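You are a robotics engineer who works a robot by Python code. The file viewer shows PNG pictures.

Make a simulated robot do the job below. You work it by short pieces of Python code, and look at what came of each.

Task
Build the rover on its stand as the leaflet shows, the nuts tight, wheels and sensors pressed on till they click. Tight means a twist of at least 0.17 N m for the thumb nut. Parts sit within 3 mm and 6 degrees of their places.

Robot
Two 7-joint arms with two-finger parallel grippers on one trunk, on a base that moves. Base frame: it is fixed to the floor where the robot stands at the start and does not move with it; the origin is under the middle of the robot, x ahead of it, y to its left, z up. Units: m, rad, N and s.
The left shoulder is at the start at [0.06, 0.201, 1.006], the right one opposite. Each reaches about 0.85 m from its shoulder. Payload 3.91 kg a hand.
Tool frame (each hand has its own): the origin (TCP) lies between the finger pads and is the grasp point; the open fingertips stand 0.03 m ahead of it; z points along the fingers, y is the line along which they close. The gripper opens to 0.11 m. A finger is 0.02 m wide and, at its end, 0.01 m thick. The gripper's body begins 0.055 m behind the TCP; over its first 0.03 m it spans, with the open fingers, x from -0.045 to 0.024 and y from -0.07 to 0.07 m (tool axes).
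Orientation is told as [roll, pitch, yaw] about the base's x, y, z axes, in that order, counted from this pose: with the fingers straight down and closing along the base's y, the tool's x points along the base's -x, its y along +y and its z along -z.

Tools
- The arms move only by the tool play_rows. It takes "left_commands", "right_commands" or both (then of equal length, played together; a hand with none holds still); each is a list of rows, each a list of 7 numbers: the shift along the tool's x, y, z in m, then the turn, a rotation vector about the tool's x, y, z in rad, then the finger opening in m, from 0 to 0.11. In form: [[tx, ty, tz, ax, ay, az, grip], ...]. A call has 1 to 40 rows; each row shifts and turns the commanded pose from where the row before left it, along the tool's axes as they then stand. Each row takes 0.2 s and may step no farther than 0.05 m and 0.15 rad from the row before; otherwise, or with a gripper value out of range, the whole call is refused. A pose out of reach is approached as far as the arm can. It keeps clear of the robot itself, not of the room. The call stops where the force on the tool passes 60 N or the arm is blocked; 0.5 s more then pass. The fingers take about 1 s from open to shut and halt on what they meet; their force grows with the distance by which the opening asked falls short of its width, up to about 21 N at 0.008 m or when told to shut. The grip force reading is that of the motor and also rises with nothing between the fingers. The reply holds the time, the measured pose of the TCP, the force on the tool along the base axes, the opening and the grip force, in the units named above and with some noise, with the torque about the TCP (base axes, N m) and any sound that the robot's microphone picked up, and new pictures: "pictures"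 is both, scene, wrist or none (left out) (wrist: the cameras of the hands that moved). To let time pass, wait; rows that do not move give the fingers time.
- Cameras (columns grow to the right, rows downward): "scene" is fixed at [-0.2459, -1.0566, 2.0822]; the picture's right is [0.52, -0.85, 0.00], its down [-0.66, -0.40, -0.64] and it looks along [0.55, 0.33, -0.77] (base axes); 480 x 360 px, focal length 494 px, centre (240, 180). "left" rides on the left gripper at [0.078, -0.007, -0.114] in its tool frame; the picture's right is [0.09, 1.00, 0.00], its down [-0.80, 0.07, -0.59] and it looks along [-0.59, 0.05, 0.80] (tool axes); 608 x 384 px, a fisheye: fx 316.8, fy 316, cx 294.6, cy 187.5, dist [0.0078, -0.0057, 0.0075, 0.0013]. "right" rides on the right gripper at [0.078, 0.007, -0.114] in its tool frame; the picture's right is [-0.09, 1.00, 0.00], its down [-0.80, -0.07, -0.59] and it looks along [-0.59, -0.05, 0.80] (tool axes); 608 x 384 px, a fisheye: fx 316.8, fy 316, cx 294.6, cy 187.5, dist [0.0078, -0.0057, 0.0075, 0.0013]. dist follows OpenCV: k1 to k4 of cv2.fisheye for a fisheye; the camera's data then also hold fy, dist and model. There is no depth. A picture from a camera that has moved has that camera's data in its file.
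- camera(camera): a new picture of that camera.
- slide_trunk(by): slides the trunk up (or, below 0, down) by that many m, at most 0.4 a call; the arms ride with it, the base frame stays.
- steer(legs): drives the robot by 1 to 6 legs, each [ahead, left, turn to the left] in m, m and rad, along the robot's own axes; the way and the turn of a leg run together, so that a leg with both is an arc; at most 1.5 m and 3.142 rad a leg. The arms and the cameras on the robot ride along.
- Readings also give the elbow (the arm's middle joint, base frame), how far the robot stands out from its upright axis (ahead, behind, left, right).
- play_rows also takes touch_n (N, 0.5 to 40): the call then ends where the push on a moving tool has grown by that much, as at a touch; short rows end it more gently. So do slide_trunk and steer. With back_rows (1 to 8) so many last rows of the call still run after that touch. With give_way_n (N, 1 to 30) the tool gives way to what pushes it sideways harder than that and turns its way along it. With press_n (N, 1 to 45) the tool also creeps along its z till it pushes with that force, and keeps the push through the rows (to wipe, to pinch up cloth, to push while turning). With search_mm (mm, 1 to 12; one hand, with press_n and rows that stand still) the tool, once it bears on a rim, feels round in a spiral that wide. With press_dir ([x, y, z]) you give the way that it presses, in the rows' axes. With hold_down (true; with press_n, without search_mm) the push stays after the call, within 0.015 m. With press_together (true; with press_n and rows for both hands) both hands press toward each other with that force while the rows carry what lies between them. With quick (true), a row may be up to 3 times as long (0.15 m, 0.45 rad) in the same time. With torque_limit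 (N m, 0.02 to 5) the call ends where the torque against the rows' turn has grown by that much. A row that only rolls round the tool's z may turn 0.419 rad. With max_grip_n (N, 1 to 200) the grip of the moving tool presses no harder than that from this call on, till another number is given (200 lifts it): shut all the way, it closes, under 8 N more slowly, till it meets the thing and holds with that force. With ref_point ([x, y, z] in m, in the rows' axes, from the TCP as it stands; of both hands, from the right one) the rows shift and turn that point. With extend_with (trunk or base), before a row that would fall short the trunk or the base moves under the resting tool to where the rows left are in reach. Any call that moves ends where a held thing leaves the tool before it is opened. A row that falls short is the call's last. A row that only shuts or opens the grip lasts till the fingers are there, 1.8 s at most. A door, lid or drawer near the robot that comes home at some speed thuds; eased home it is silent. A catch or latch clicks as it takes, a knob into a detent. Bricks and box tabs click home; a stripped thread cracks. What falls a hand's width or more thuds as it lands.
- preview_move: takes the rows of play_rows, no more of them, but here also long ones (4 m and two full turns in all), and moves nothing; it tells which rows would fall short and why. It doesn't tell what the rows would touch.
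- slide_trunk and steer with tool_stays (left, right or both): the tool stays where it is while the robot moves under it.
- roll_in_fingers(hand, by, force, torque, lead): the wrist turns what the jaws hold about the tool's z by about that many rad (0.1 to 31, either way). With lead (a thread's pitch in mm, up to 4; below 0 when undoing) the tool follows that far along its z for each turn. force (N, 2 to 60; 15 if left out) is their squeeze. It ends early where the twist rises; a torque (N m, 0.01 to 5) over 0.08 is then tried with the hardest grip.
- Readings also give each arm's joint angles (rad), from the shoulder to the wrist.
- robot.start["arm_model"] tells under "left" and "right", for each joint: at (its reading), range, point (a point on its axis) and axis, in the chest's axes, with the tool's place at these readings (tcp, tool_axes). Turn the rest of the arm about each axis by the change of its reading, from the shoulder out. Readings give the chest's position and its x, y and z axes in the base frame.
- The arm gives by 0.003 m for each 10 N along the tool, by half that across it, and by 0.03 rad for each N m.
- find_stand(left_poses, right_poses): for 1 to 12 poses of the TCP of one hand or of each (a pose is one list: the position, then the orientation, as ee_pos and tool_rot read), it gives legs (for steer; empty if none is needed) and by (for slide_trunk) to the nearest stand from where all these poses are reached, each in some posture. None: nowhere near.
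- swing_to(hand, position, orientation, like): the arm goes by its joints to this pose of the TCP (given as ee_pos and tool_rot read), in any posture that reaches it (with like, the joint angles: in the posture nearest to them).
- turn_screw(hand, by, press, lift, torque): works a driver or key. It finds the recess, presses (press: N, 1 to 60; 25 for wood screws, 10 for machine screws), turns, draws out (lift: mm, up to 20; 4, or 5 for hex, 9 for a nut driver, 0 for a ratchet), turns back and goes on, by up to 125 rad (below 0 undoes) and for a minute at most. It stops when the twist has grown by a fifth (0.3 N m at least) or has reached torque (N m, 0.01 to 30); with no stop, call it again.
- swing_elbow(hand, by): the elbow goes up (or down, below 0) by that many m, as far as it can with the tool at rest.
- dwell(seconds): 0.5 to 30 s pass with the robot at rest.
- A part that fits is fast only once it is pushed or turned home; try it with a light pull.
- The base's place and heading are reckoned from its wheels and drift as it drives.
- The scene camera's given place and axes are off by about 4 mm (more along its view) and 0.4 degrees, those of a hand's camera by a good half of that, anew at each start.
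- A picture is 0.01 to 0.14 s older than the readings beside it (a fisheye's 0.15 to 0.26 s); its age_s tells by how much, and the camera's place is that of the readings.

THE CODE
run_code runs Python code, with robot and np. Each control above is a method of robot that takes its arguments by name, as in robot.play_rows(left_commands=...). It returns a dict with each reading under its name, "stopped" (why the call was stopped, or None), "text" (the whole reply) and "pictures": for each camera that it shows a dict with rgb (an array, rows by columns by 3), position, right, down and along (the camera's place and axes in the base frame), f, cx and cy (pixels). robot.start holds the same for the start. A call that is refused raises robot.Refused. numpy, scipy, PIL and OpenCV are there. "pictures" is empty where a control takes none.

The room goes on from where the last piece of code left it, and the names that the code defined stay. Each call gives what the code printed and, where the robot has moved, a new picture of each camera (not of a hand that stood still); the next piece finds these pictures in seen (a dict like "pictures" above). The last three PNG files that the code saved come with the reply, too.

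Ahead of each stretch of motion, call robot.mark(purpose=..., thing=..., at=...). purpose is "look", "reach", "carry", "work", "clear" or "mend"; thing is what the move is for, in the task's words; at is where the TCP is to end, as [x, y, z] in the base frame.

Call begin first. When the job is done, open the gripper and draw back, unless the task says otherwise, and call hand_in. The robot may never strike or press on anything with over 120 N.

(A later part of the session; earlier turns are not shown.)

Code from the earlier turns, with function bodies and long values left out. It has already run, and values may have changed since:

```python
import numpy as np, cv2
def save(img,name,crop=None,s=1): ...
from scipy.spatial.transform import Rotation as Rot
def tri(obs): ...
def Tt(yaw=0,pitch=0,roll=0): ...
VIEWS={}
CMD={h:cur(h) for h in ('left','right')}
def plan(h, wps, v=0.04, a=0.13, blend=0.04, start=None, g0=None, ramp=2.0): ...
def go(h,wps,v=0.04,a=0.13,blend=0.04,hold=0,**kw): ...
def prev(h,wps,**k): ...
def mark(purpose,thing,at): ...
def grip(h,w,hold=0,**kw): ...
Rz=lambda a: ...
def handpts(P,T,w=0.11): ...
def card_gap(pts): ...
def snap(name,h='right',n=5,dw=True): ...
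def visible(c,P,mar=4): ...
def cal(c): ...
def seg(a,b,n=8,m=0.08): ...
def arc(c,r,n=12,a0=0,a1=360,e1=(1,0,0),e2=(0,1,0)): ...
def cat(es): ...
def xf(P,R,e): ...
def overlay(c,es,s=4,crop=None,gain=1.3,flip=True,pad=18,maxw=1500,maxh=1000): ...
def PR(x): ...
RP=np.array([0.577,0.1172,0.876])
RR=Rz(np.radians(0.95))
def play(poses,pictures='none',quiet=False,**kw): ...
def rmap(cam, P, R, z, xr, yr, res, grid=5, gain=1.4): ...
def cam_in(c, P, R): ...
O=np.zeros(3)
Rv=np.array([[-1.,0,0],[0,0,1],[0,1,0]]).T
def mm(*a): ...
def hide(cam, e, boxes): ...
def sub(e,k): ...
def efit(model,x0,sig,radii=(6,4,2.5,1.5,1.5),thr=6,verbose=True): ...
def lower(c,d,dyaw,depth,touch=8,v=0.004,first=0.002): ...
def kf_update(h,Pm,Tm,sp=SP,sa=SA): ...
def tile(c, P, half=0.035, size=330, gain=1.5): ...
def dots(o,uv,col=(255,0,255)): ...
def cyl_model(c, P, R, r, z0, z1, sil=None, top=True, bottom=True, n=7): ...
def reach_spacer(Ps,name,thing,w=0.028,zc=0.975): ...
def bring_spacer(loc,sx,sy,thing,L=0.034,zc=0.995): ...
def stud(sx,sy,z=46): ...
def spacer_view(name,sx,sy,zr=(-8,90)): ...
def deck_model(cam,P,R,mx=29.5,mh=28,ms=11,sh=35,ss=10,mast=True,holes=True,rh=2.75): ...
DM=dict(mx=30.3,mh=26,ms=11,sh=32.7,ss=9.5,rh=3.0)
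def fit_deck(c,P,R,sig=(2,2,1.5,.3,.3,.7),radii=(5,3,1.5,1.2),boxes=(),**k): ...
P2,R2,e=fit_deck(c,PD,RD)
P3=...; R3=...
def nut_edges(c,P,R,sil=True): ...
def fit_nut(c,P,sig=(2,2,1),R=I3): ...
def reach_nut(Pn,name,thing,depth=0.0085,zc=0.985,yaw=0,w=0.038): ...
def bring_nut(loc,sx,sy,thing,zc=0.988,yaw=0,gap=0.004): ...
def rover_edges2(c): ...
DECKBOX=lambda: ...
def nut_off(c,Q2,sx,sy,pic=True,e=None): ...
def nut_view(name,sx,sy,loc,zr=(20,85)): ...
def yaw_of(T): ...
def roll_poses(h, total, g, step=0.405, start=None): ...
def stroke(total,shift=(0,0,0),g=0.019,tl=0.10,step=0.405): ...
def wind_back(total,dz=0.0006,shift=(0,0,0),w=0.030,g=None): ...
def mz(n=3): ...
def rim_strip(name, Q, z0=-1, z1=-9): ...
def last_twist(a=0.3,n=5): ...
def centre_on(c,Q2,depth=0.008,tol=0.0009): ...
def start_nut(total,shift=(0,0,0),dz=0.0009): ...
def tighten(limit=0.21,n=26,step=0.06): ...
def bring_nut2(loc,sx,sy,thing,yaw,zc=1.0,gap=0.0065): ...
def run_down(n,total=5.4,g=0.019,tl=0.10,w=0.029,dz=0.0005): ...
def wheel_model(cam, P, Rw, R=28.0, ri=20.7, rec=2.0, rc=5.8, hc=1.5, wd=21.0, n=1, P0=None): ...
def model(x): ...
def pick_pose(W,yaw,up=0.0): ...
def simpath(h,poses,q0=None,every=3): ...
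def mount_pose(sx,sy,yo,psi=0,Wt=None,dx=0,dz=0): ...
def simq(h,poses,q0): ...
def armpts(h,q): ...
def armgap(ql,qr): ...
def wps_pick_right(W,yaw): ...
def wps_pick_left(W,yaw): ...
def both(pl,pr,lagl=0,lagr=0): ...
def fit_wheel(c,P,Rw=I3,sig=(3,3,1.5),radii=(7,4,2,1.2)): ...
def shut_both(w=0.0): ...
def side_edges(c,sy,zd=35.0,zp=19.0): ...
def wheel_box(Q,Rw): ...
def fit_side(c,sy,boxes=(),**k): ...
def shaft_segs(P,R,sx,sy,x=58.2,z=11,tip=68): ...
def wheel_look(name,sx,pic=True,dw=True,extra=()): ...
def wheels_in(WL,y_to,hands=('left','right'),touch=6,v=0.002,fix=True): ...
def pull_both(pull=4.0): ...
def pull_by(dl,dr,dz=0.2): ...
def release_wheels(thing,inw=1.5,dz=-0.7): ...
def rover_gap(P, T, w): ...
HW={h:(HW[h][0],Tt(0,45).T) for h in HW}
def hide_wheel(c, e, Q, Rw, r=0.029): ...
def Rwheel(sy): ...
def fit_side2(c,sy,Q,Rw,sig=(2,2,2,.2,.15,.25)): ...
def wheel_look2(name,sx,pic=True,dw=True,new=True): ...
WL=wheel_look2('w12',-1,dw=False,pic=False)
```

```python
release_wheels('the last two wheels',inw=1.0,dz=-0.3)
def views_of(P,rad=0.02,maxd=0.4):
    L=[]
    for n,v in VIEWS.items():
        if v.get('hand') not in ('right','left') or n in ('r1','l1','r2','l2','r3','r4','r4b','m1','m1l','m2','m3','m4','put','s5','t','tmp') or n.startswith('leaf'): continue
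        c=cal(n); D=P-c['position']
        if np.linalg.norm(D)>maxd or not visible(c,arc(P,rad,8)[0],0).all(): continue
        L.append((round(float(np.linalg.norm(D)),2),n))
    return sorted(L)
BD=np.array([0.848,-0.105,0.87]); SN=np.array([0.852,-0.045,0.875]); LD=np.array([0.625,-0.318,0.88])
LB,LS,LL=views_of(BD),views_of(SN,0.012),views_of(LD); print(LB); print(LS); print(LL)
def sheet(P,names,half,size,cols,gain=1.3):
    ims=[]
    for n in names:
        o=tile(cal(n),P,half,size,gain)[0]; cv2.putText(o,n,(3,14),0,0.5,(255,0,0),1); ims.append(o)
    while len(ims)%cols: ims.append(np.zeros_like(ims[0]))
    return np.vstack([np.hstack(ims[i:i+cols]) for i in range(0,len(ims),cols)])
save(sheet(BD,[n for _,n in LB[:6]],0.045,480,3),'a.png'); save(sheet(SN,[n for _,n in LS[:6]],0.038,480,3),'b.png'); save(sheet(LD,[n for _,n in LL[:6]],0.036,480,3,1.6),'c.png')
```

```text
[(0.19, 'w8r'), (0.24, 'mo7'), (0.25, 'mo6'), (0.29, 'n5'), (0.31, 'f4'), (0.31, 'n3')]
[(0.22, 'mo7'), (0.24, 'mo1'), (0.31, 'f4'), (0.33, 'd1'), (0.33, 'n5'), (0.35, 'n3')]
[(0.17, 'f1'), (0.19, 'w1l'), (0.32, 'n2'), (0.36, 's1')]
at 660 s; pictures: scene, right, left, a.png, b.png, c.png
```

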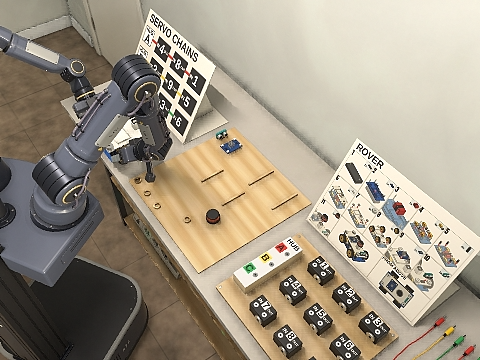

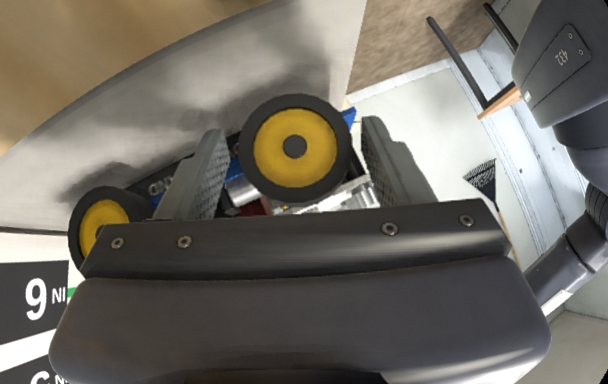

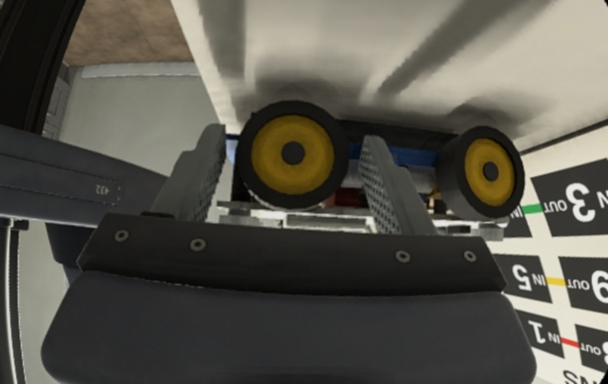

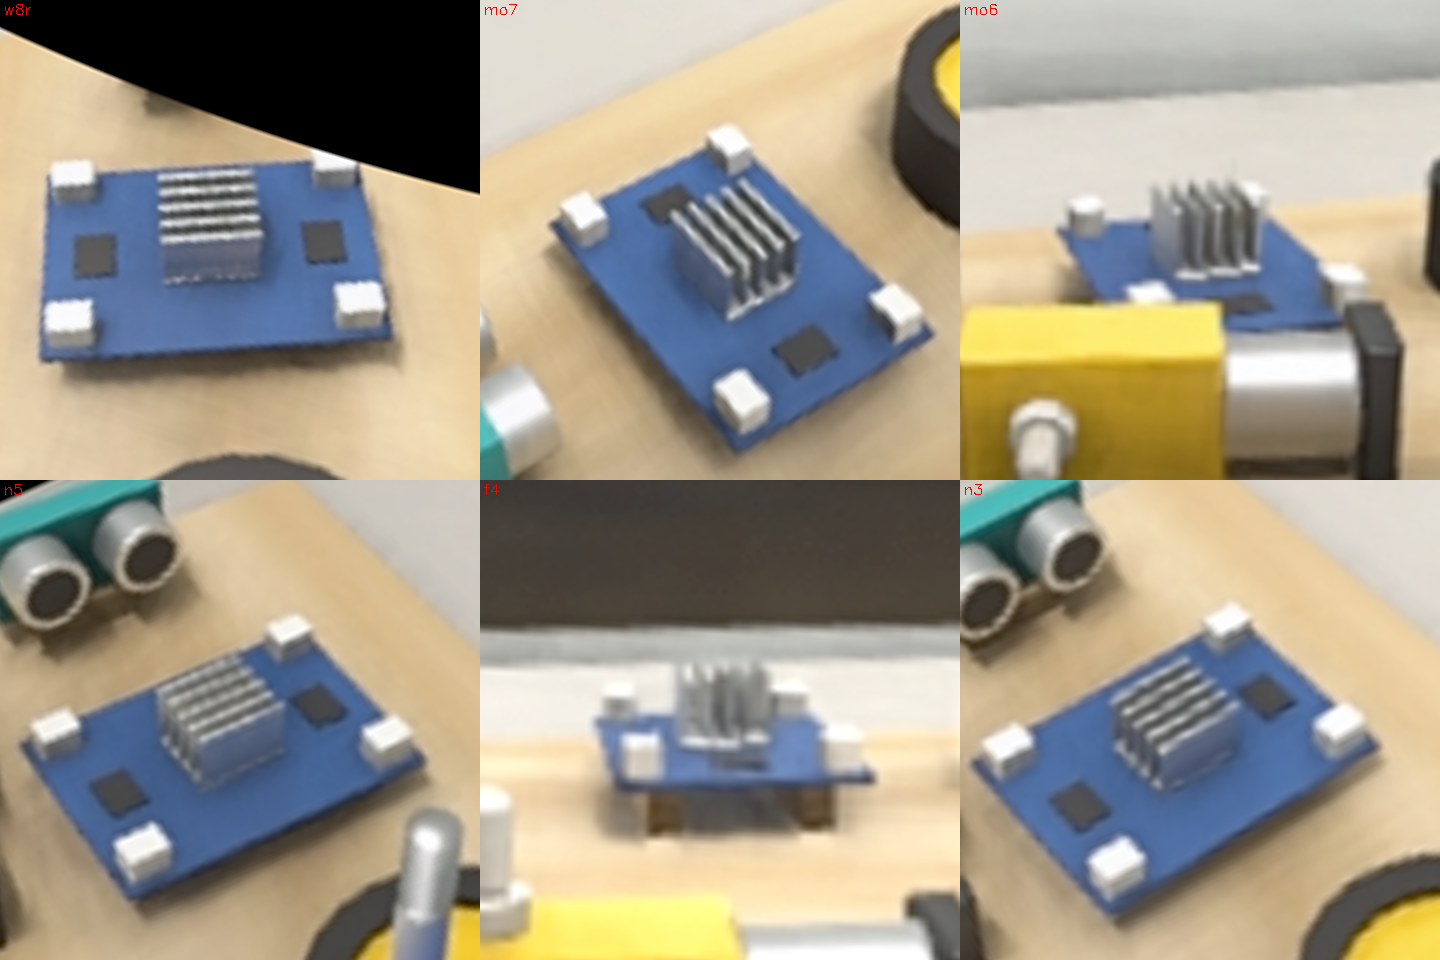

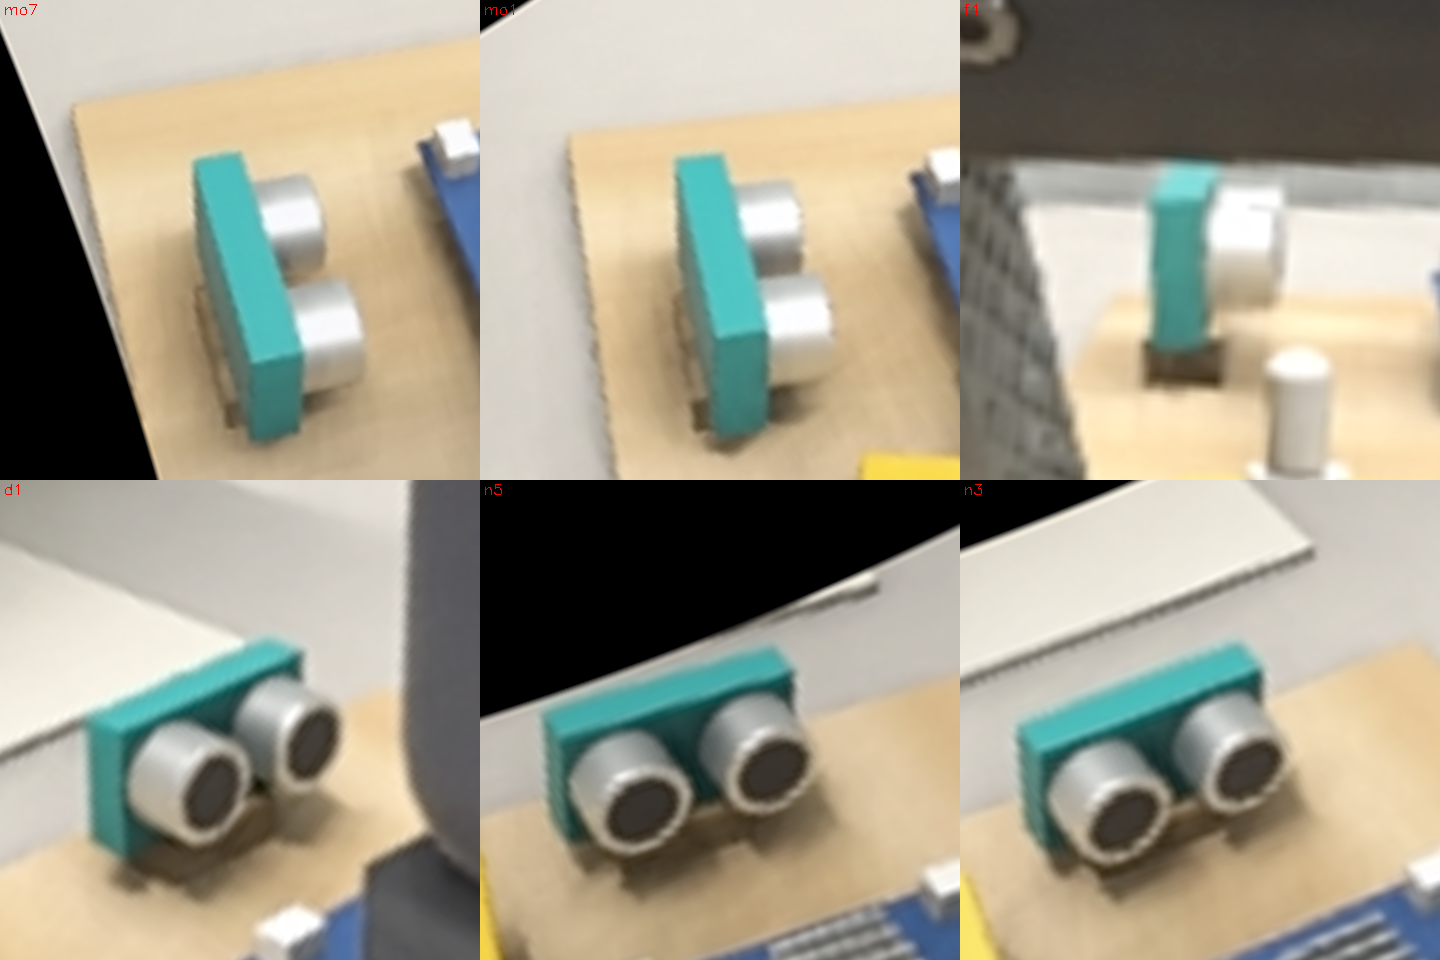

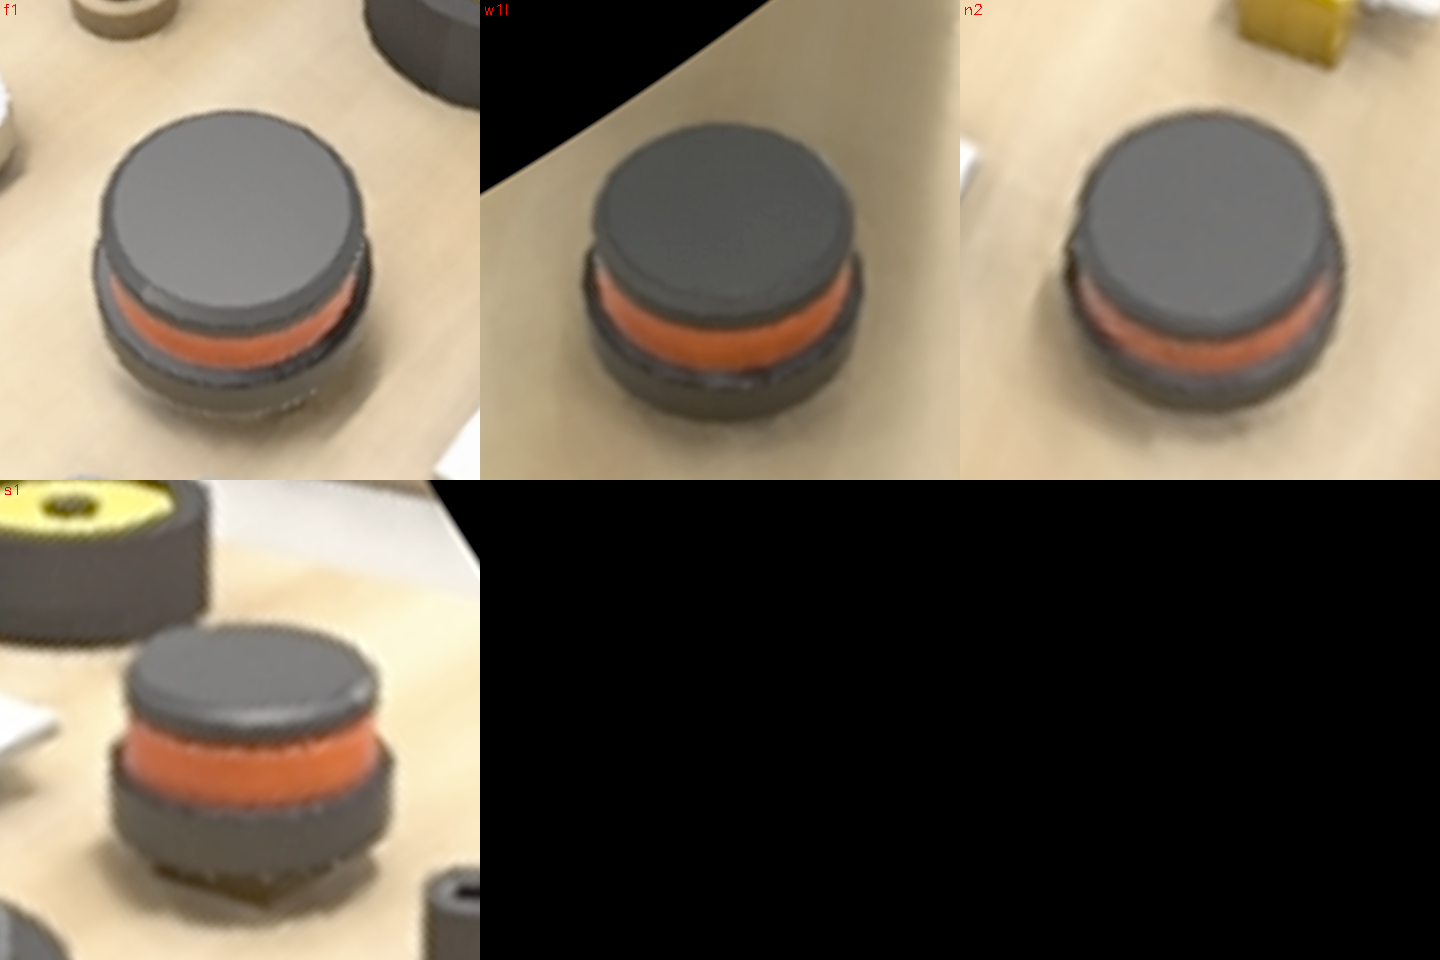

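```python
def tri_t(P,half,size,obs):
    o_=[]
    for n,u,v in obs:
        c=cal(n); uv=tile(c,P,half,size)[2](u%size,v%size); o_.append((c,uv[0],uv[1]))
    Q,res=tri(o_); print((Q*1e3).round(1),np.abs(res).max()); return Q
print('board')
B1=tri_t(BD,0.045,480,[('w8r',40,357),('mo7',935,333),('n5',135,893),('n3',1113,915)])
B2=tri_t(BD,0.045,480,[('w8r',392,336),('n5',426,757),('n3',1381,745)])
B3=tri_t(BD,0.045,480,[('w8r',49,172),('mo7',738,450),('n5',22,742),('n3',973,762)])
print('heatsink top corners')
tri_t(BD,0.045,480,[('w8r',161,238),('mo7',799,234),('n5',201,738),('n3',1160,743)])
tri_t(BD,0.045,480,[('w8r',263,233),('mo7',745,183),('n5',284,705),('n3',1241,700)])
tri_t(BD,0.045,480,[('w8r',158,175),('mo7',731,267),('n5',157,686),('n3',1112,700)])
print('sonar top corners')
S1=tri_t(SN,0.038,480,[('mo7',249,362),('mo1',715,337),('d1',87,712),('n5',543,709),('n3',1018,724)])
S2=tri_t(SN,0.038,480,[('mo7',302,354),('mo1',768,332),('d1',122,731),('n5',562,740),('n3',1041,751)])
S3=tri_t(SN,0.038,480,[('mo7',241,153),('mo1',722,155),('d1',302,653),('n5',795,673),('n3',1264,668)])
S4=tri_t(SN,0.038,480,[('mo7',194,160),('mo1',675,158),('d1',269,638),('n5',775,647),('n3',1243,642)])
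print('sonar bottom'); tri_t(SN,0.038,480,[('mo7',298,435),('mo1',765,432),('d1',125,858),('n5',578,845)])
```

```text
board
[ 811.6 -126.8  865.1] 2.2
[ 873.5 -127.8  866.8] 2.0
[811.3 -82.9 865.1] 2.2
heatsink top corners
[ 834.  -112.3  879.9] 1.3
[ 851.6 -112.4  879.1] 1.9
[833.8 -97.7 880.1] 1.1
sonar top corners
[823.8 -39.8 883.3] 1.4
[823.8 -47.4 883. ] 1.3
[863.1 -47.6 883.1] 0.8
[863.5 -40.  883.1] 0.8
sonar bottom
[824.7 -47.4 860.8] 1.6
at 660 s; pictures: none, as the robot has not moved
```

```python
def box_edges(cp,lo,hi,n=(6,6,3),top_all=True,base=True,vert=True):
    # outline edges of an upright box (mm, object axes) seen from cp (above it)
    es=[]; lo=np.array(lo,float); hi=np.array(hi,float)
    fx={-1:cp[0]<lo[0],1:cp[0]>hi[0]}; fy={-1:cp[1]<lo[1],1:cp[1]>hi[1]}; X={-1:lo[0],1:hi[0]}; Y={-1:lo[1],1:hi[1]}
    for s in (1,-1):
        if top_all or not fx[s]: es.append(seg(mm(X[s],lo[1],hi[2]),mm(X[s],hi[1],hi[2]),n[1],.15))
        if top_all or not fy[s]: es.append(seg(mm(lo[0],Y[s],hi[2]),mm(hi[0],Y[s],hi[2]),n[0],.15))
        if base and fx[s]: es.append(seg(mm(X[s],lo[1],lo[2]),mm(X[s],hi[1],lo[2]),n[1],.15))
        if base and fy[s]: es.append(seg(mm(lo[0],Y[s],lo[2]),mm(hi[0],Y[s],lo[2]),n[0],.15))
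        for t in (1,-1):
            if vert and (fx[s]!=fy[t]): es.append(seg(mm(X[s],Y[t],lo[2]),mm(X[s],Y[t],hi[2]),n[2],.2))
    return es
BM=dict(a=31,b=22,ha=9,hb=7.5,hh=14)
def board_model(cam,P,R,a=31,b=22,ha=9,hb=7.5,hh=14,sink=True):
    cp=R.T@(cam['position']-P)*1e3
    e=cat(box_edges(cp,(-a,-b,-1.6),(a,b,0),(14,10,2),False,True,False))
    blocks=[(P,R,mm(-ha,-hb,0.1),mm(ha,hb,hh))]+[(P,R,mm(s*26-4.6,t*17-3.6,0.1),mm(s*26+4.6,t*17+3.6,6.5)) for s in (1,-1) for t in (1,-1)]
    e=sub(e,hide(cam,xf(P,R,e),blocks))
    return cat([e]+(box_edges(cp,(-ha,-hb,0),(ha,hb,hh),(5,4,4),False,False) if sink else []))
PB,RB=np.array([0.8425,-0.1052,0.8655]),Rz(np.radians(-0.5)); cs=[cal(n) for n in ('w8r','mo7','n5','n3')]
E0=None
def model(x):
    out=[]
    for i,c in enumerate(cs):
        P_,R_=PR([x[0]+x[6+3*i],x[1]+x[7+3*i],x[2]+x[8+3*i],0,0,x[3]]); e=board_model(c,PB,RB,sink=False); e=(e[0]*[x[4]/31,x[5]/22,1],e[1]); out.append((c,xf(P_,R_,e)))
    return out
x,sd=efit(model,np.r_[PB*1e3,-0.5,31,22,np.zeros(12)],np.r_[2,2,1,1,1,1,np.ones(12)*0.8],radii=(4,2,1.3)); print(x[:6].round(2),sd[:6].round(2))
PB,RB=PR([x[0],x[1],x[2],0,0,x[3]]); BM.update(a=x[4],b=x[5])
save(np.hstack([rmap(cal('d1'),P2,R2,5.5,(-65,0),(-42,42),0.09,gain=0.7,grid=5),rmap(cal('d2'),P3,R3,5.5,(-65,0),(-42,42),0.09,gain=0.5,grid=5)]),'a.png')
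```

```text
edges 168 of 170 median px 0.1 inliers 0.98
[ 842.45 -104.41  865.5     0.02   31.8    21.44] [0.46 0.48 0.6  0.22 0.12 0.09]
at 660 s; pictures: a.png
```

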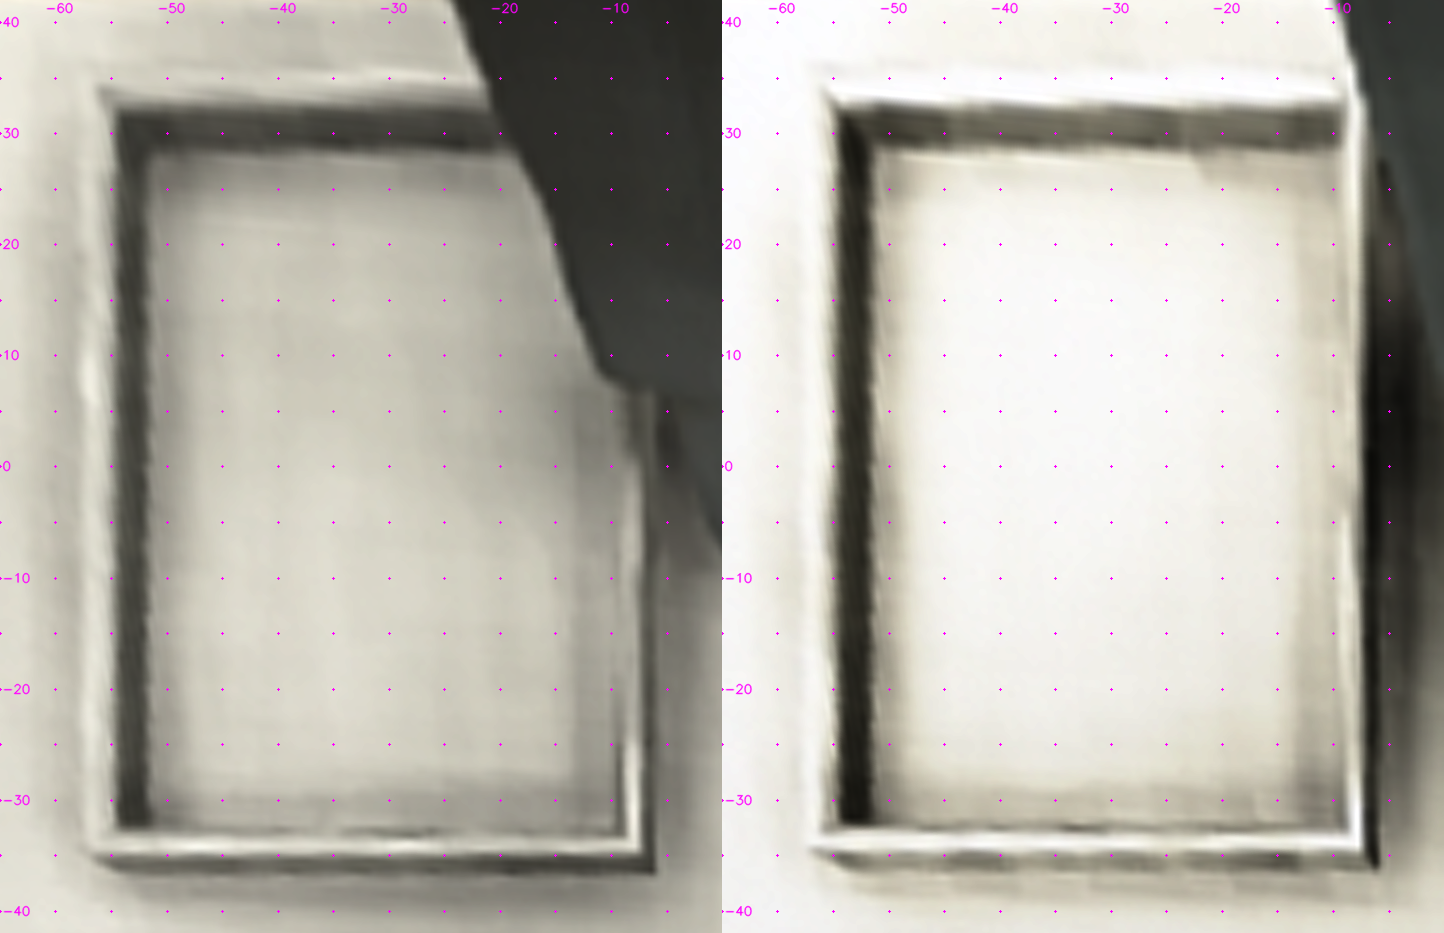

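```python
P,T=CMD['right']; Pg=PB+[0,0,0.0345]; Tg=Tt(0)
pr=plan('right',[(P-0.055*T[:,2]+[0,0,0.012],T),([0.70,-0.12,0.975],Tt(20,-8),0.045),(Pg+[0,0,0.055],Tg,0.03),(Pg,Tg)],v=0.036,blend=0.025)
P,T=CMD['left']; pl=plan('left',[(P-0.055*T[:,2]+[0,0,0.005],T),([0.585,0.337,1.011],Tt(-89,-60),0.11)],v=0.03,blend=0.02)
ps,g,txt=both(pl,pr); print([round(rover_gap(P,T,w)) for P,T,w in pr][:8],[round(rover_gap(P,T,w)) for P,T,w in pl],min(card_gap(handpts(P,T,w)) for P,T,w in pr).round(3))
def fit_board(c,P,R,sig=(2,2,1.2,.2,.2,1.5),radii=(5,3,1.5,1.2)):
    e=board_model(c,P,R,**BM,sink=False)
    x,sd=efit(lambda x:[(c,xf(*PR(x),e))],np.r_[P*1e3,Rot.from_matrix(R).as_euler('xyz',degrees=True)],sig,radii=radii); P,R=PR(x)
    print('board',x.round(2),sd.round(2),'in tool',(c['T'].T@(P-c['P'])*1e3).round(2)); return P,R,xf(P,R,e)
if g>0.03 and 'every row' in txt:
    mark('reach','the board',Pg); play(ps); snap('e1'); c=cal('e1'); P5,R5,e=fit_board(c,PB,RB); save(overlay(c,[e],5,crop=(190,70,400,220)),'a.png')
```

```text
rows 19 least gap 0.087 at 0 margins 0.46 0.46 end q [ 0.19  1.16  0.48  0.93  0.18  1.55 -1.93] [ 0.07  1.04 -0.88  1.1   0.5   1.05 -0.22]
every row is in reach
[9, 25, 34, 46, 60, 69, 68, 72] [9, 23, 41, 53, 70, 93, 116, 133, 138] 0.05
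left aim [0.585 0.337 1.011] err mm [0.2 0.1 1. ] deg [ 0.35  0.18 -0.05]
right aim [ 0.8425 -0.1044  0.9   ] err mm [0.4 1.3 0.6] deg [ 0.    0.11 -0.06]
left P [0.5852 0.3371 1.012 ] rpy [ -0.3 -59.6 -88.8] F [ 0.1  0.6 -0.5] M [0.01 0.01 0.02] w 0.1082 g 0.1 q [ 0.2   1.15  0.49  0.94  0.17  1.54 -1.92]
right P [ 0.8428 -0.1032  0.9006] rpy [-0.   0.1 -0.1] F [ 0.3 -0.1 -0.3] M [-0.03 -0.01  0.  ] w 0.0298 g 0.1 q [ 0.07  1.02 -0.86  1.11  0.47  1.04 -0.21]
t 663.9 ["left joints allow a turn about the tool's z of: [1.396, -5.236]", "right joints allow a turn about the tool's z of: [3.491, -3.316]"]
edges 21 of 45 median px 0.13 inliers 0.95
board [ 843.42 -104.25  865.7     0.01   -0.03    0.08] [0.21 0.29 0.46 0.2  0.2  0.52] in tool [-0.12 -0.99 35.06]
at 664 s; pictures: scene, right, left, a.png
```

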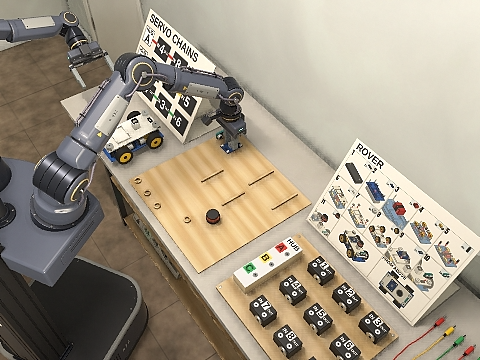

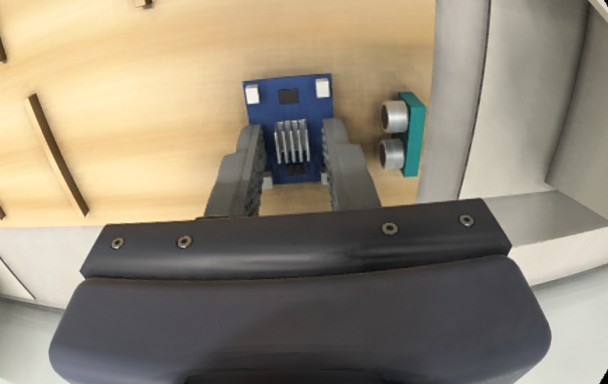

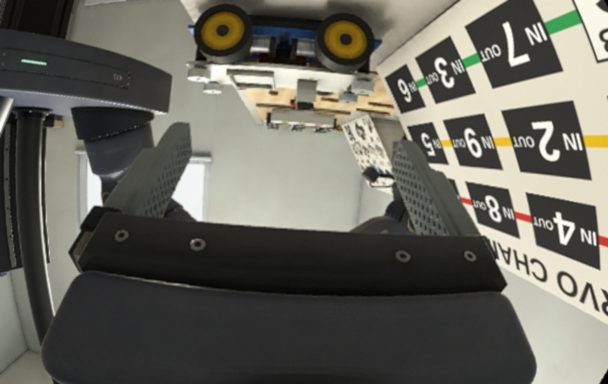

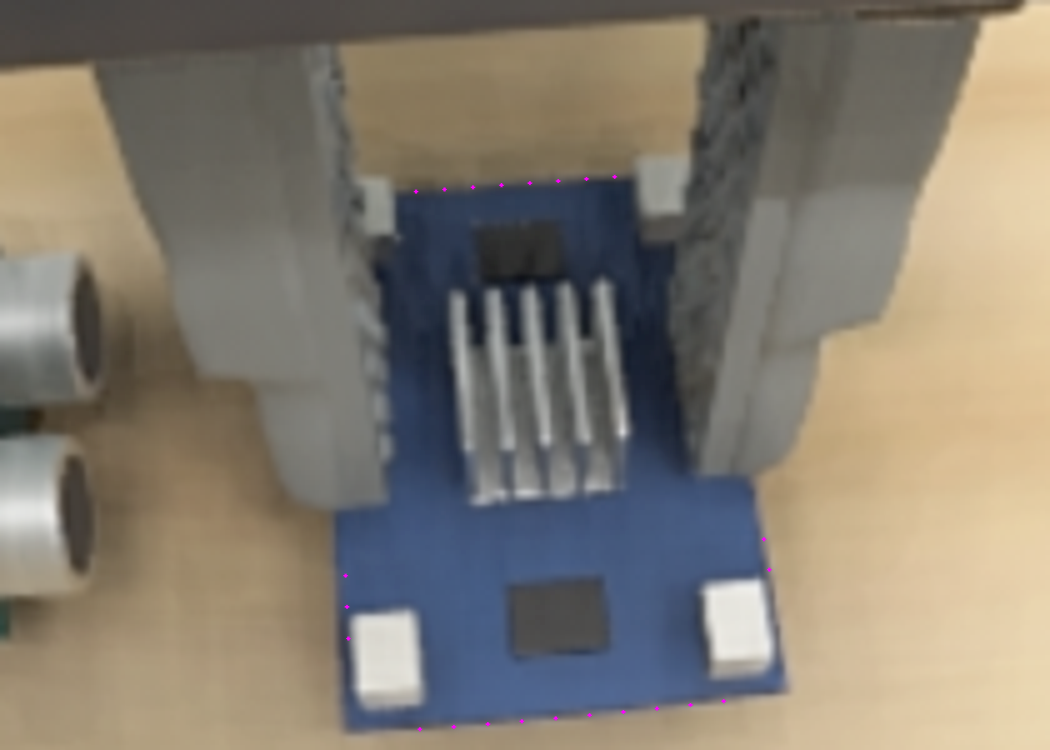

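```python
Hb=(c['T'].T@(P5-c['P'])*[1,0,1],Tt(0).T)
P,T=CMD['right']; Tp=Tt(90.9); Pp=RP+RR@mm(-32,0,48.5)+[-0.0003,0.0003,0]-Tp@Hb[0]
wps=[(P+[-0.004,-0.004,0.065],Tt(3),0.0),([0.68,-0.04,1.0],Tt(50)),([Pp[0],Pp[1],1.0],Tp),(Pp,Tp)]
p=plan('right',wps,v=0.036,blend=0.025,g0=0.0); print('card',min(card_gap(handpts(P_,T_,0.02)) for P_,T_,w in p).round(3)); prev('right',wps,v=0.036,blend=0.025)
r=grip('right',0.0,quiet=True); print(r['right_width'],r['right_wrist_force'])
if 0.012<r['right_width']<0.019:
    mark('carry','the board',Pp-[0,0,0.009]); go('right',wps,v=0.036,blend=0.025)
    snap('e2'); snap('e2l','left',dw=False); c=cal('e2')
    P6,R6,e=fit_board(c,c['P']+c['T']@Hb[0],c['T']@Hb[1],sig=(1.5,1.5,1,.5,.5,1))
    save(overlay(c,[e],4.3,crop=(130,10,470,220),gain=1.0),'a.png')
    save(rmap(cam_in(cal('e2l'),RP,RR),O,Rv,32,(-10,75),(25,80),0.08,gain=1.1),'c.png')
```

```text
card 0.03
17 every row is in reach
0.0152 [0.1, -0.1, -0.3]
right aim [0.5447 0.1168 0.9596] err mm [0.2 0.4 0.2] deg [-0.11 -0.   -0.03]
right P [0.5449 0.1172 0.9598] rpy [ 0.   0.1 90.9] F [-0.4 -0.2  0.3] M [-0.02  0.01  0.05] w 0.0152 g 21.1 q [-0.73  0.64 -0.59  1.98 -0.    0.69 -0.82]
t 669.0 ["right joints allow a turn about the tool's z of: [4.712, -2.967]"]
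edges 19 of 45 median px 0.16 inliers 0.84
board [546.17 114.38 925.35  -0.02   0.01  91.09] [0.2  0.23 0.71 0.5  0.49 0.55] in tool [ 1.72 -0.04 33.74]
at 670 s; pictures: scene, right, a.png, c.png
```

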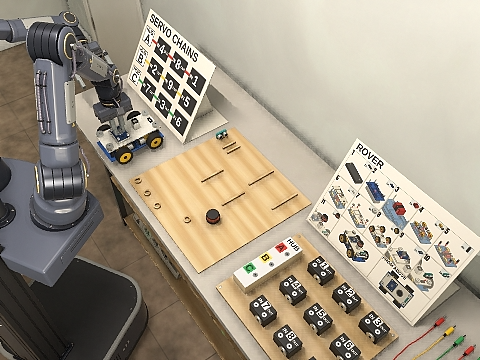

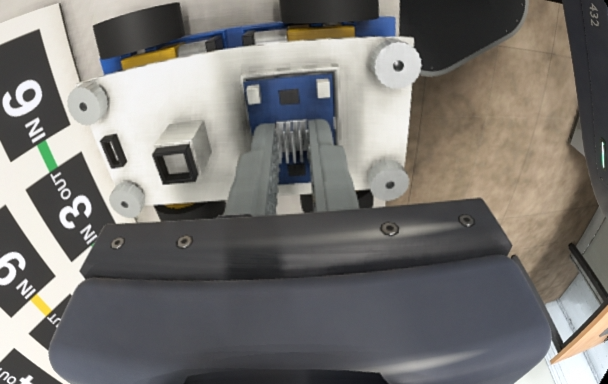

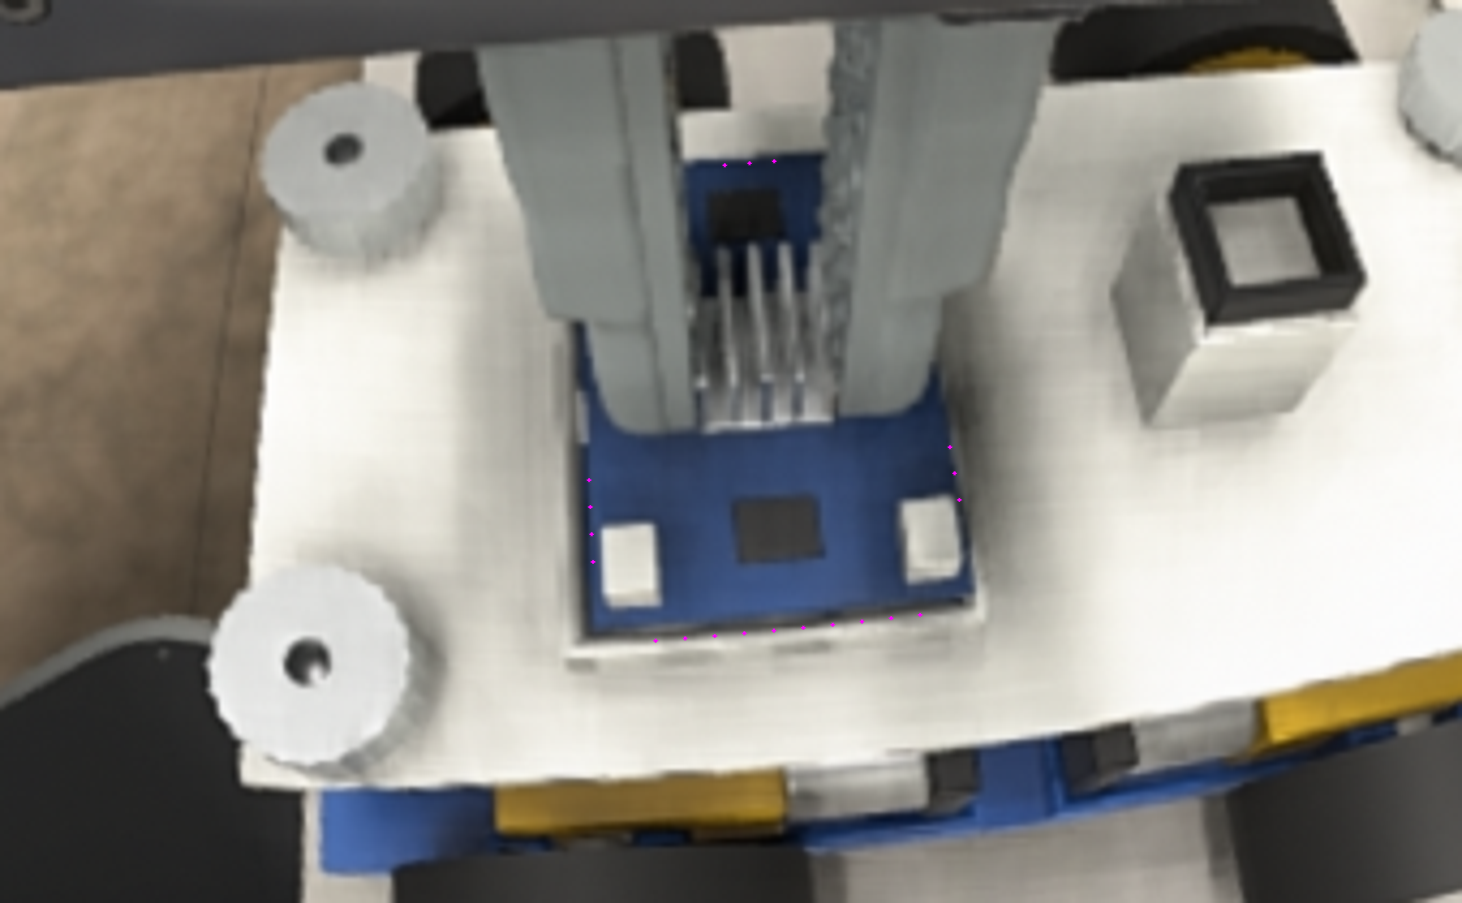

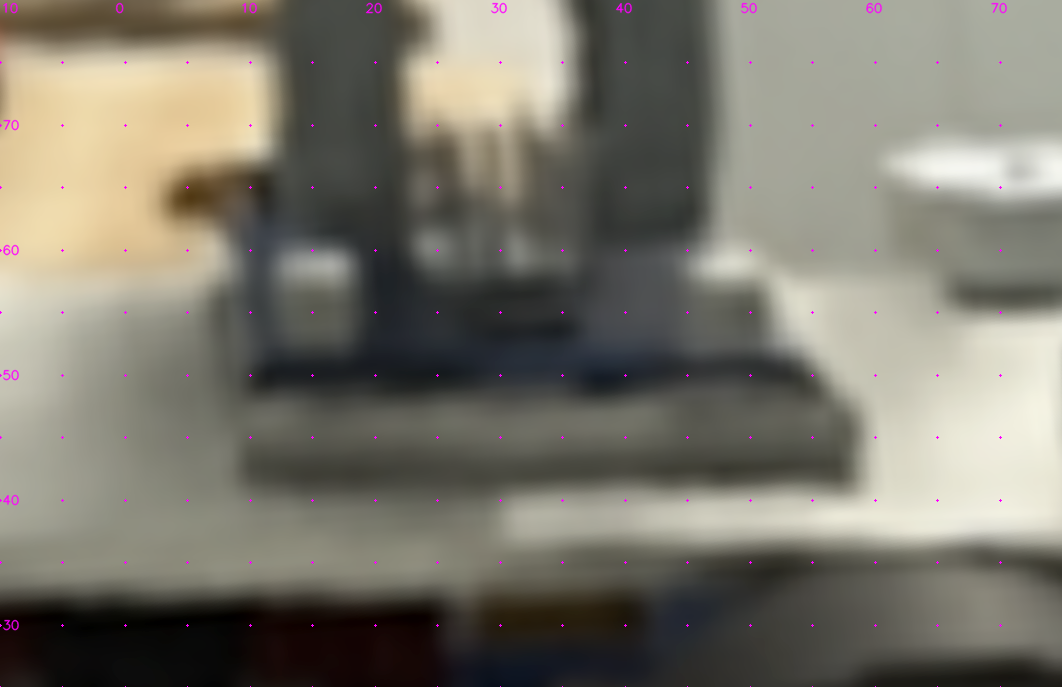

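```python
def tinted(c,wts,gain=2.0,off=60):
    d=dict(c); g=np.clip(c['rgb'].astype(np.float32)@np.array(wts,np.float32)*gain+off,0,255).astype(np.uint8); d['rgb']=np.dstack([g]*3)
    for k in list(d):
        if k not in ('rgb','position','right','down','along','f','fy','cx','cy','dist','model','P','T','hand','w','q','fk','mask'): d.pop(k)
    return d
print([k for k in c.keys()])
def deck_edges2(c,extra_boxes=(),mast=True,frame=True):
    Pd,Rd=RP+RR@mm(0,0,38.3),RR; cp=Rd.T@(c['position']-Pd)*1e3
    es=[deck_model(c,Pd,Rd,**{**DM,'holes':False,'mast':mast})]
    e=cat(es); bx=[(Pd+Rd@mm(sx*86,sy*36,0),Rd,mm(-13,-13,-0.5),mm(13,13,14.5)) for sx in (1,-1) for sy in (1,-1)]+[(Pd,Rd,mm(19.8,-10.5,0.2),mm(40.8,10.5,25.5))]+list(extra_boxes)
    e=sub(e,hide(c,xf(Pd,Rd,e),bx))
    e2=cat([arc(mm(sx*86,sy*36,14),0.00265,8) for sx in (1,-1) for sy in (1,-1)]); e2=sub(e2,hide(c,xf(Pd,Rd,e2),list(extra_boxes)))
    return cat([e,e2])
def fit_deck2(c,extra_boxes=(),more=(),sig=(1.5,1.5,1,.15,.15,.3),**k):
    e=cat([deck_edges2(c,extra_boxes,**k)]+list(more))
    x,sd=efit(lambda x:[(c,xf(*PR(x),e))],np.r_[(RP+mm(0,0,38.3))*1e3,0,0,0.9],sig,radii=(4,2.5,1.5,1.2),thr=4); print('deck',x.round(2),sd.round(2)); P,R=PR(x); return P,R,xf(P,R,e)
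def board_check(name,pic=True):
    c=cal(name); cb=tinted(c,(-1,0,1))
    P6,R6,e=fit_board(cb,c['P']+c['T']@Hb[0],c['T']@Hb[1],sig=(1,1,0.6,.3,.3,1),radii=(3,2,1.2))
    Pd,Rd,ed=fit_deck2(c,[(P6,R6,mm(-33,-23,-2),mm(33,23,7))])
    d=Rd.T@(P6-Pd)-mm(-32,0,1.6); eu=Rot.from_matrix(Rd.T@R6@Rz(-np.pi/2)).as_euler('xyz',degrees=True); print('board off its place by',(d*1e3).round(2),eu.round(2))
    fr=xf(Pd,Rd,cat(box_edges((0,0,100),(-54.6,-32.5,0),(-9.3,32.5,5.5),(8,10,2))))
    if pic: save(overlay(c,[e,ed,fr],4.2,crop=(70,20,425,220),gain=1.0),'a.png')
    return c,d,eu
c,d,eu=board_check('e2')
```

```text
['position', 'right', 'down', 'along', 'f', 'cx', 'cy', 'fy', 'dist', 'model', 'age_s', 'rgb', 'P', 'T', 'hand', 'w', 'q', 'fk', 'mask', 'f32']
edges 17 of 45 median px 0.11 inliers 1.0
board [545.58 116.58 923.84   0.06   0.23  90.63] [0.22 0.19 0.47 0.3  0.28 0.5 ] in tool [-0.49  0.52 35.25]
edges 89 of 102 median px 0.29 inliers 0.84
deck [577.14 117.69 912.76   0.01  -0.07   0.88] [0.1  0.09 0.16 0.12 0.1  0.08]
board off its place by [ 0.44 -0.62  9.52] [-0.24  0.12 -0.25]
at 670 s; pictures: a.png
```

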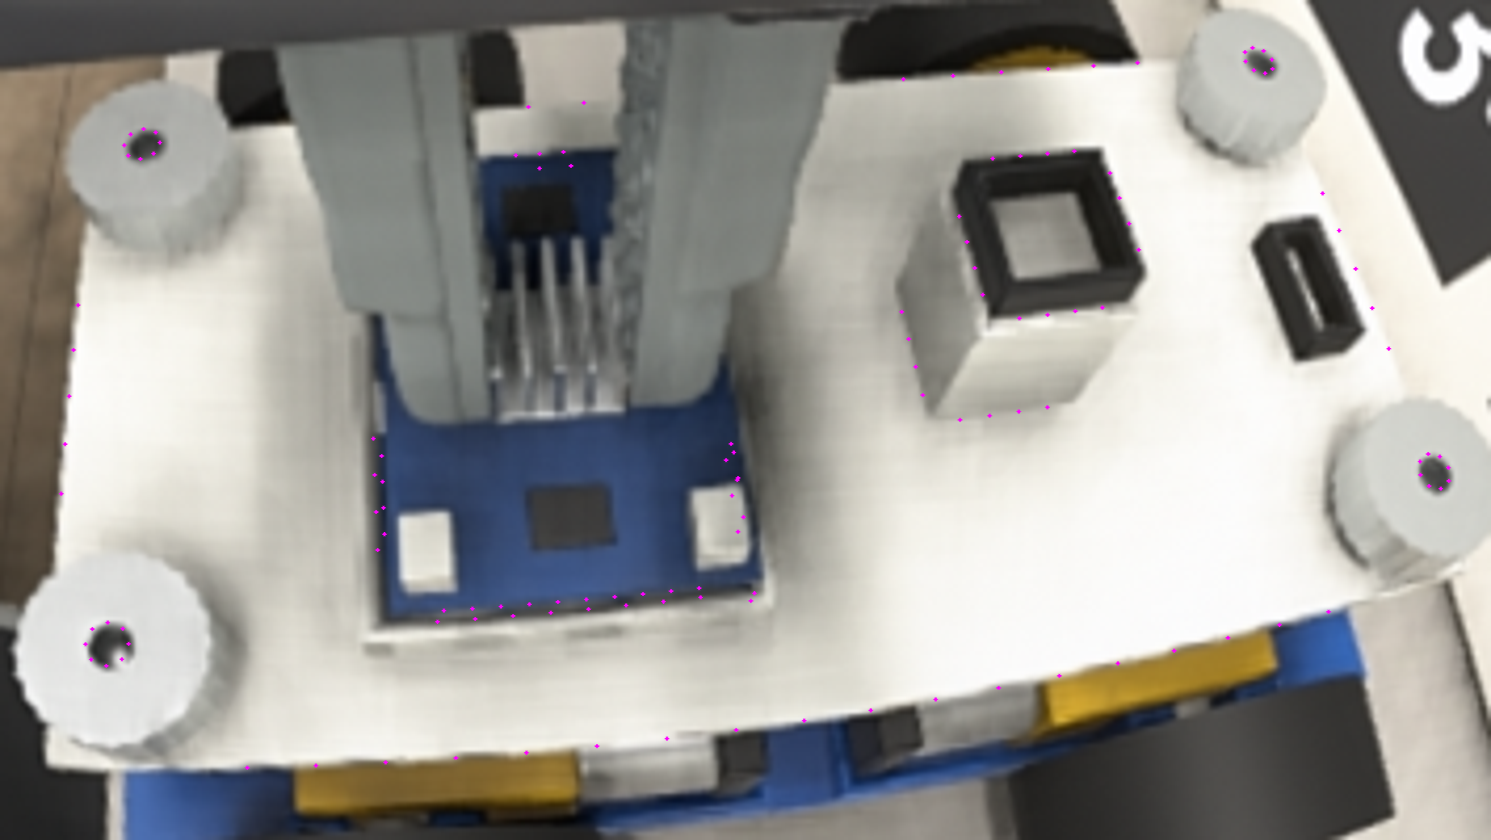

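```python
Pd,Rd,_=fit_deck2(c,[(P6,R6,mm(-33,-23,-2),mm(33,23,7))])
save(np.hstack([rmap(c,Pd,Rd,z,(-62,-2),(-40,40),0.08,grid=2,gain=1.2) for z in (11.1,5.5)]),'a.png')
```

```text
edges 89 of 102 median px 0.29 inliers 0.84
deck [577.14 117.69 912.76   0.01  -0.07   0.88] [0.1  0.09 0.16 0.12 0.1  0.08]
at 670 s; pictures: a.png
```

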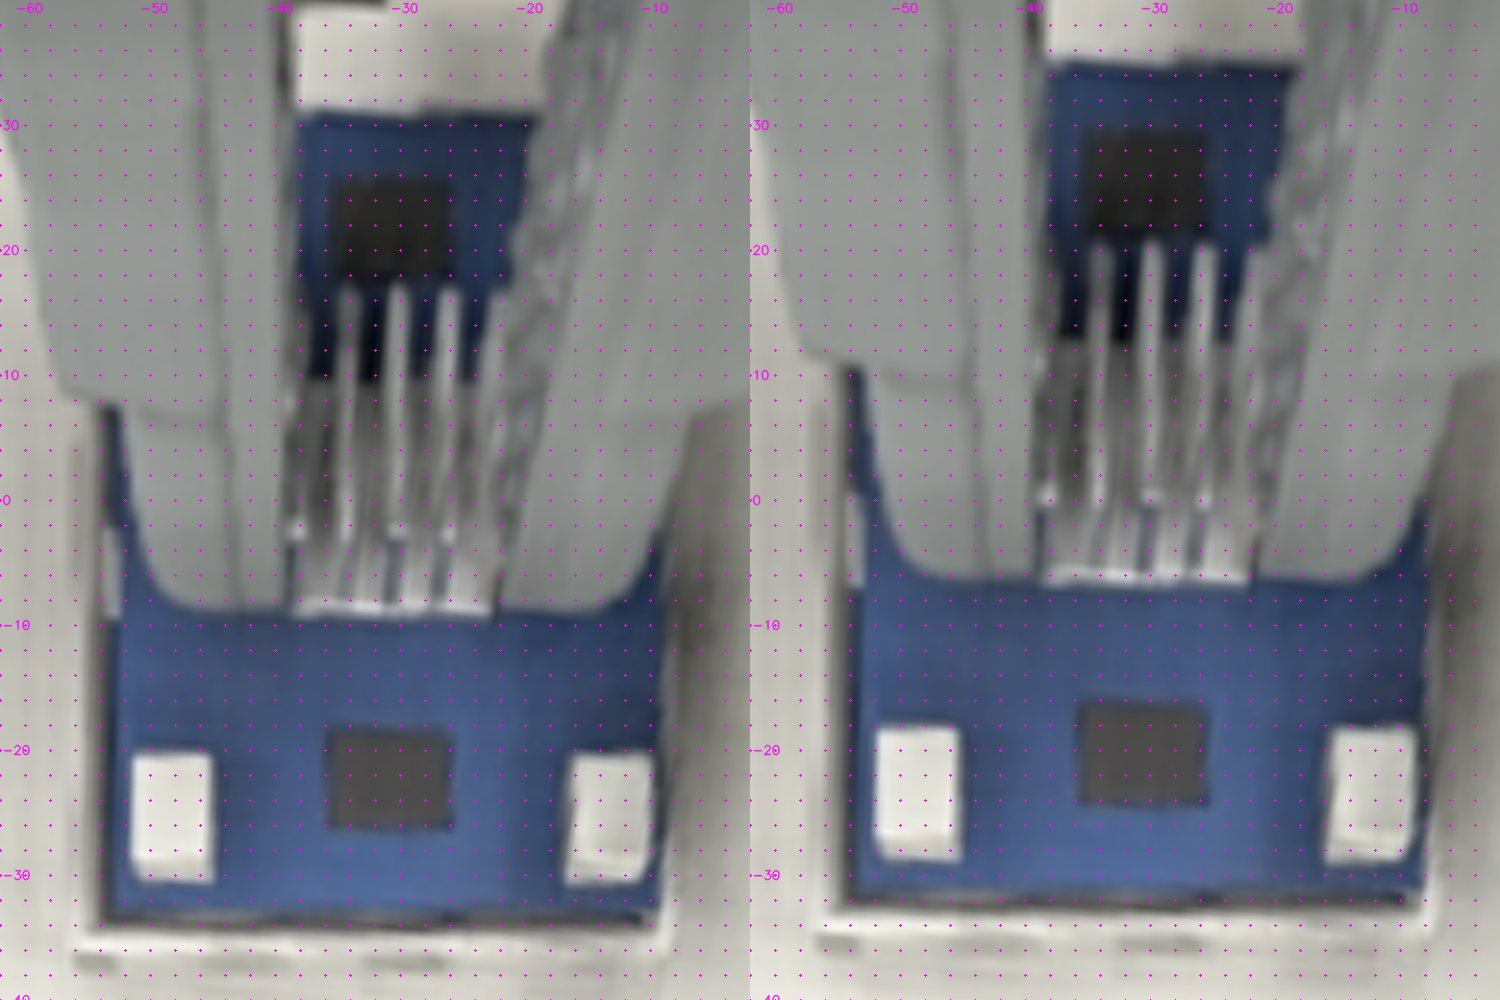

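```python
r=lower(c,np.array([0.0011,-0.0005,0]),0,0.012,touch=6,v=0.002,first=0.001)
snap('e3'); snap('e3l','left',dw=False); c,d,eu=board_check('e3')
save(rmap(cam_in(cal('e3l'),RP,RR),O,Rv,32,(-10,75),(25,80),0.08,gain=1.1),'c.png')
```

```text
right aim [0.5445 0.117  0.9473] err mm [ 0.2 -0.3 10.1] deg [-0.02  0.02 -0.03]
STOPPED: stopped in row 5 (right hand): the force on the tool changed by as much as was asked; the commanded pose now lies on the row's line, as far along as the tool got
right P [0.5447 0.1167 0.9574] rpy [ 0.1  0.1 90.8] F [-0.3  0.4 -0.6] M [ 0.   -0.01 -0.03] w 0.0152 g 21.3 q [-0.73  0.65 -0.59  1.98 -0.    0.68 -0.82]
t 671.1 ["right joints allow a turn about the tool's z of: [4.712, -2.967]", "stopped in row 5 (right hand): the force on the tool changed by as much as was asked; the commanded pose now lies on the row's line, as far along as the tool got"]
edges 17 of 45 median px 0.17 inliers 1.0
board [543.9  116.95 922.48   0.06   0.15  90.68] [0.24 0.2  0.47 0.3  0.28 0.54] in tool [-0.38  0.49 34.91]
edges 89 of 102 median px 0.33 inliers 0.82
deck [575.46 118.18 913.1    0.01  -0.09   0.97] [0.1  0.1  0.17 0.12 0.1  0.08]
board off its place by [ 0.44 -0.7   7.82] [-0.17  0.16 -0.28]
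at 672 s; pictures: scene, a.png, c.png
```

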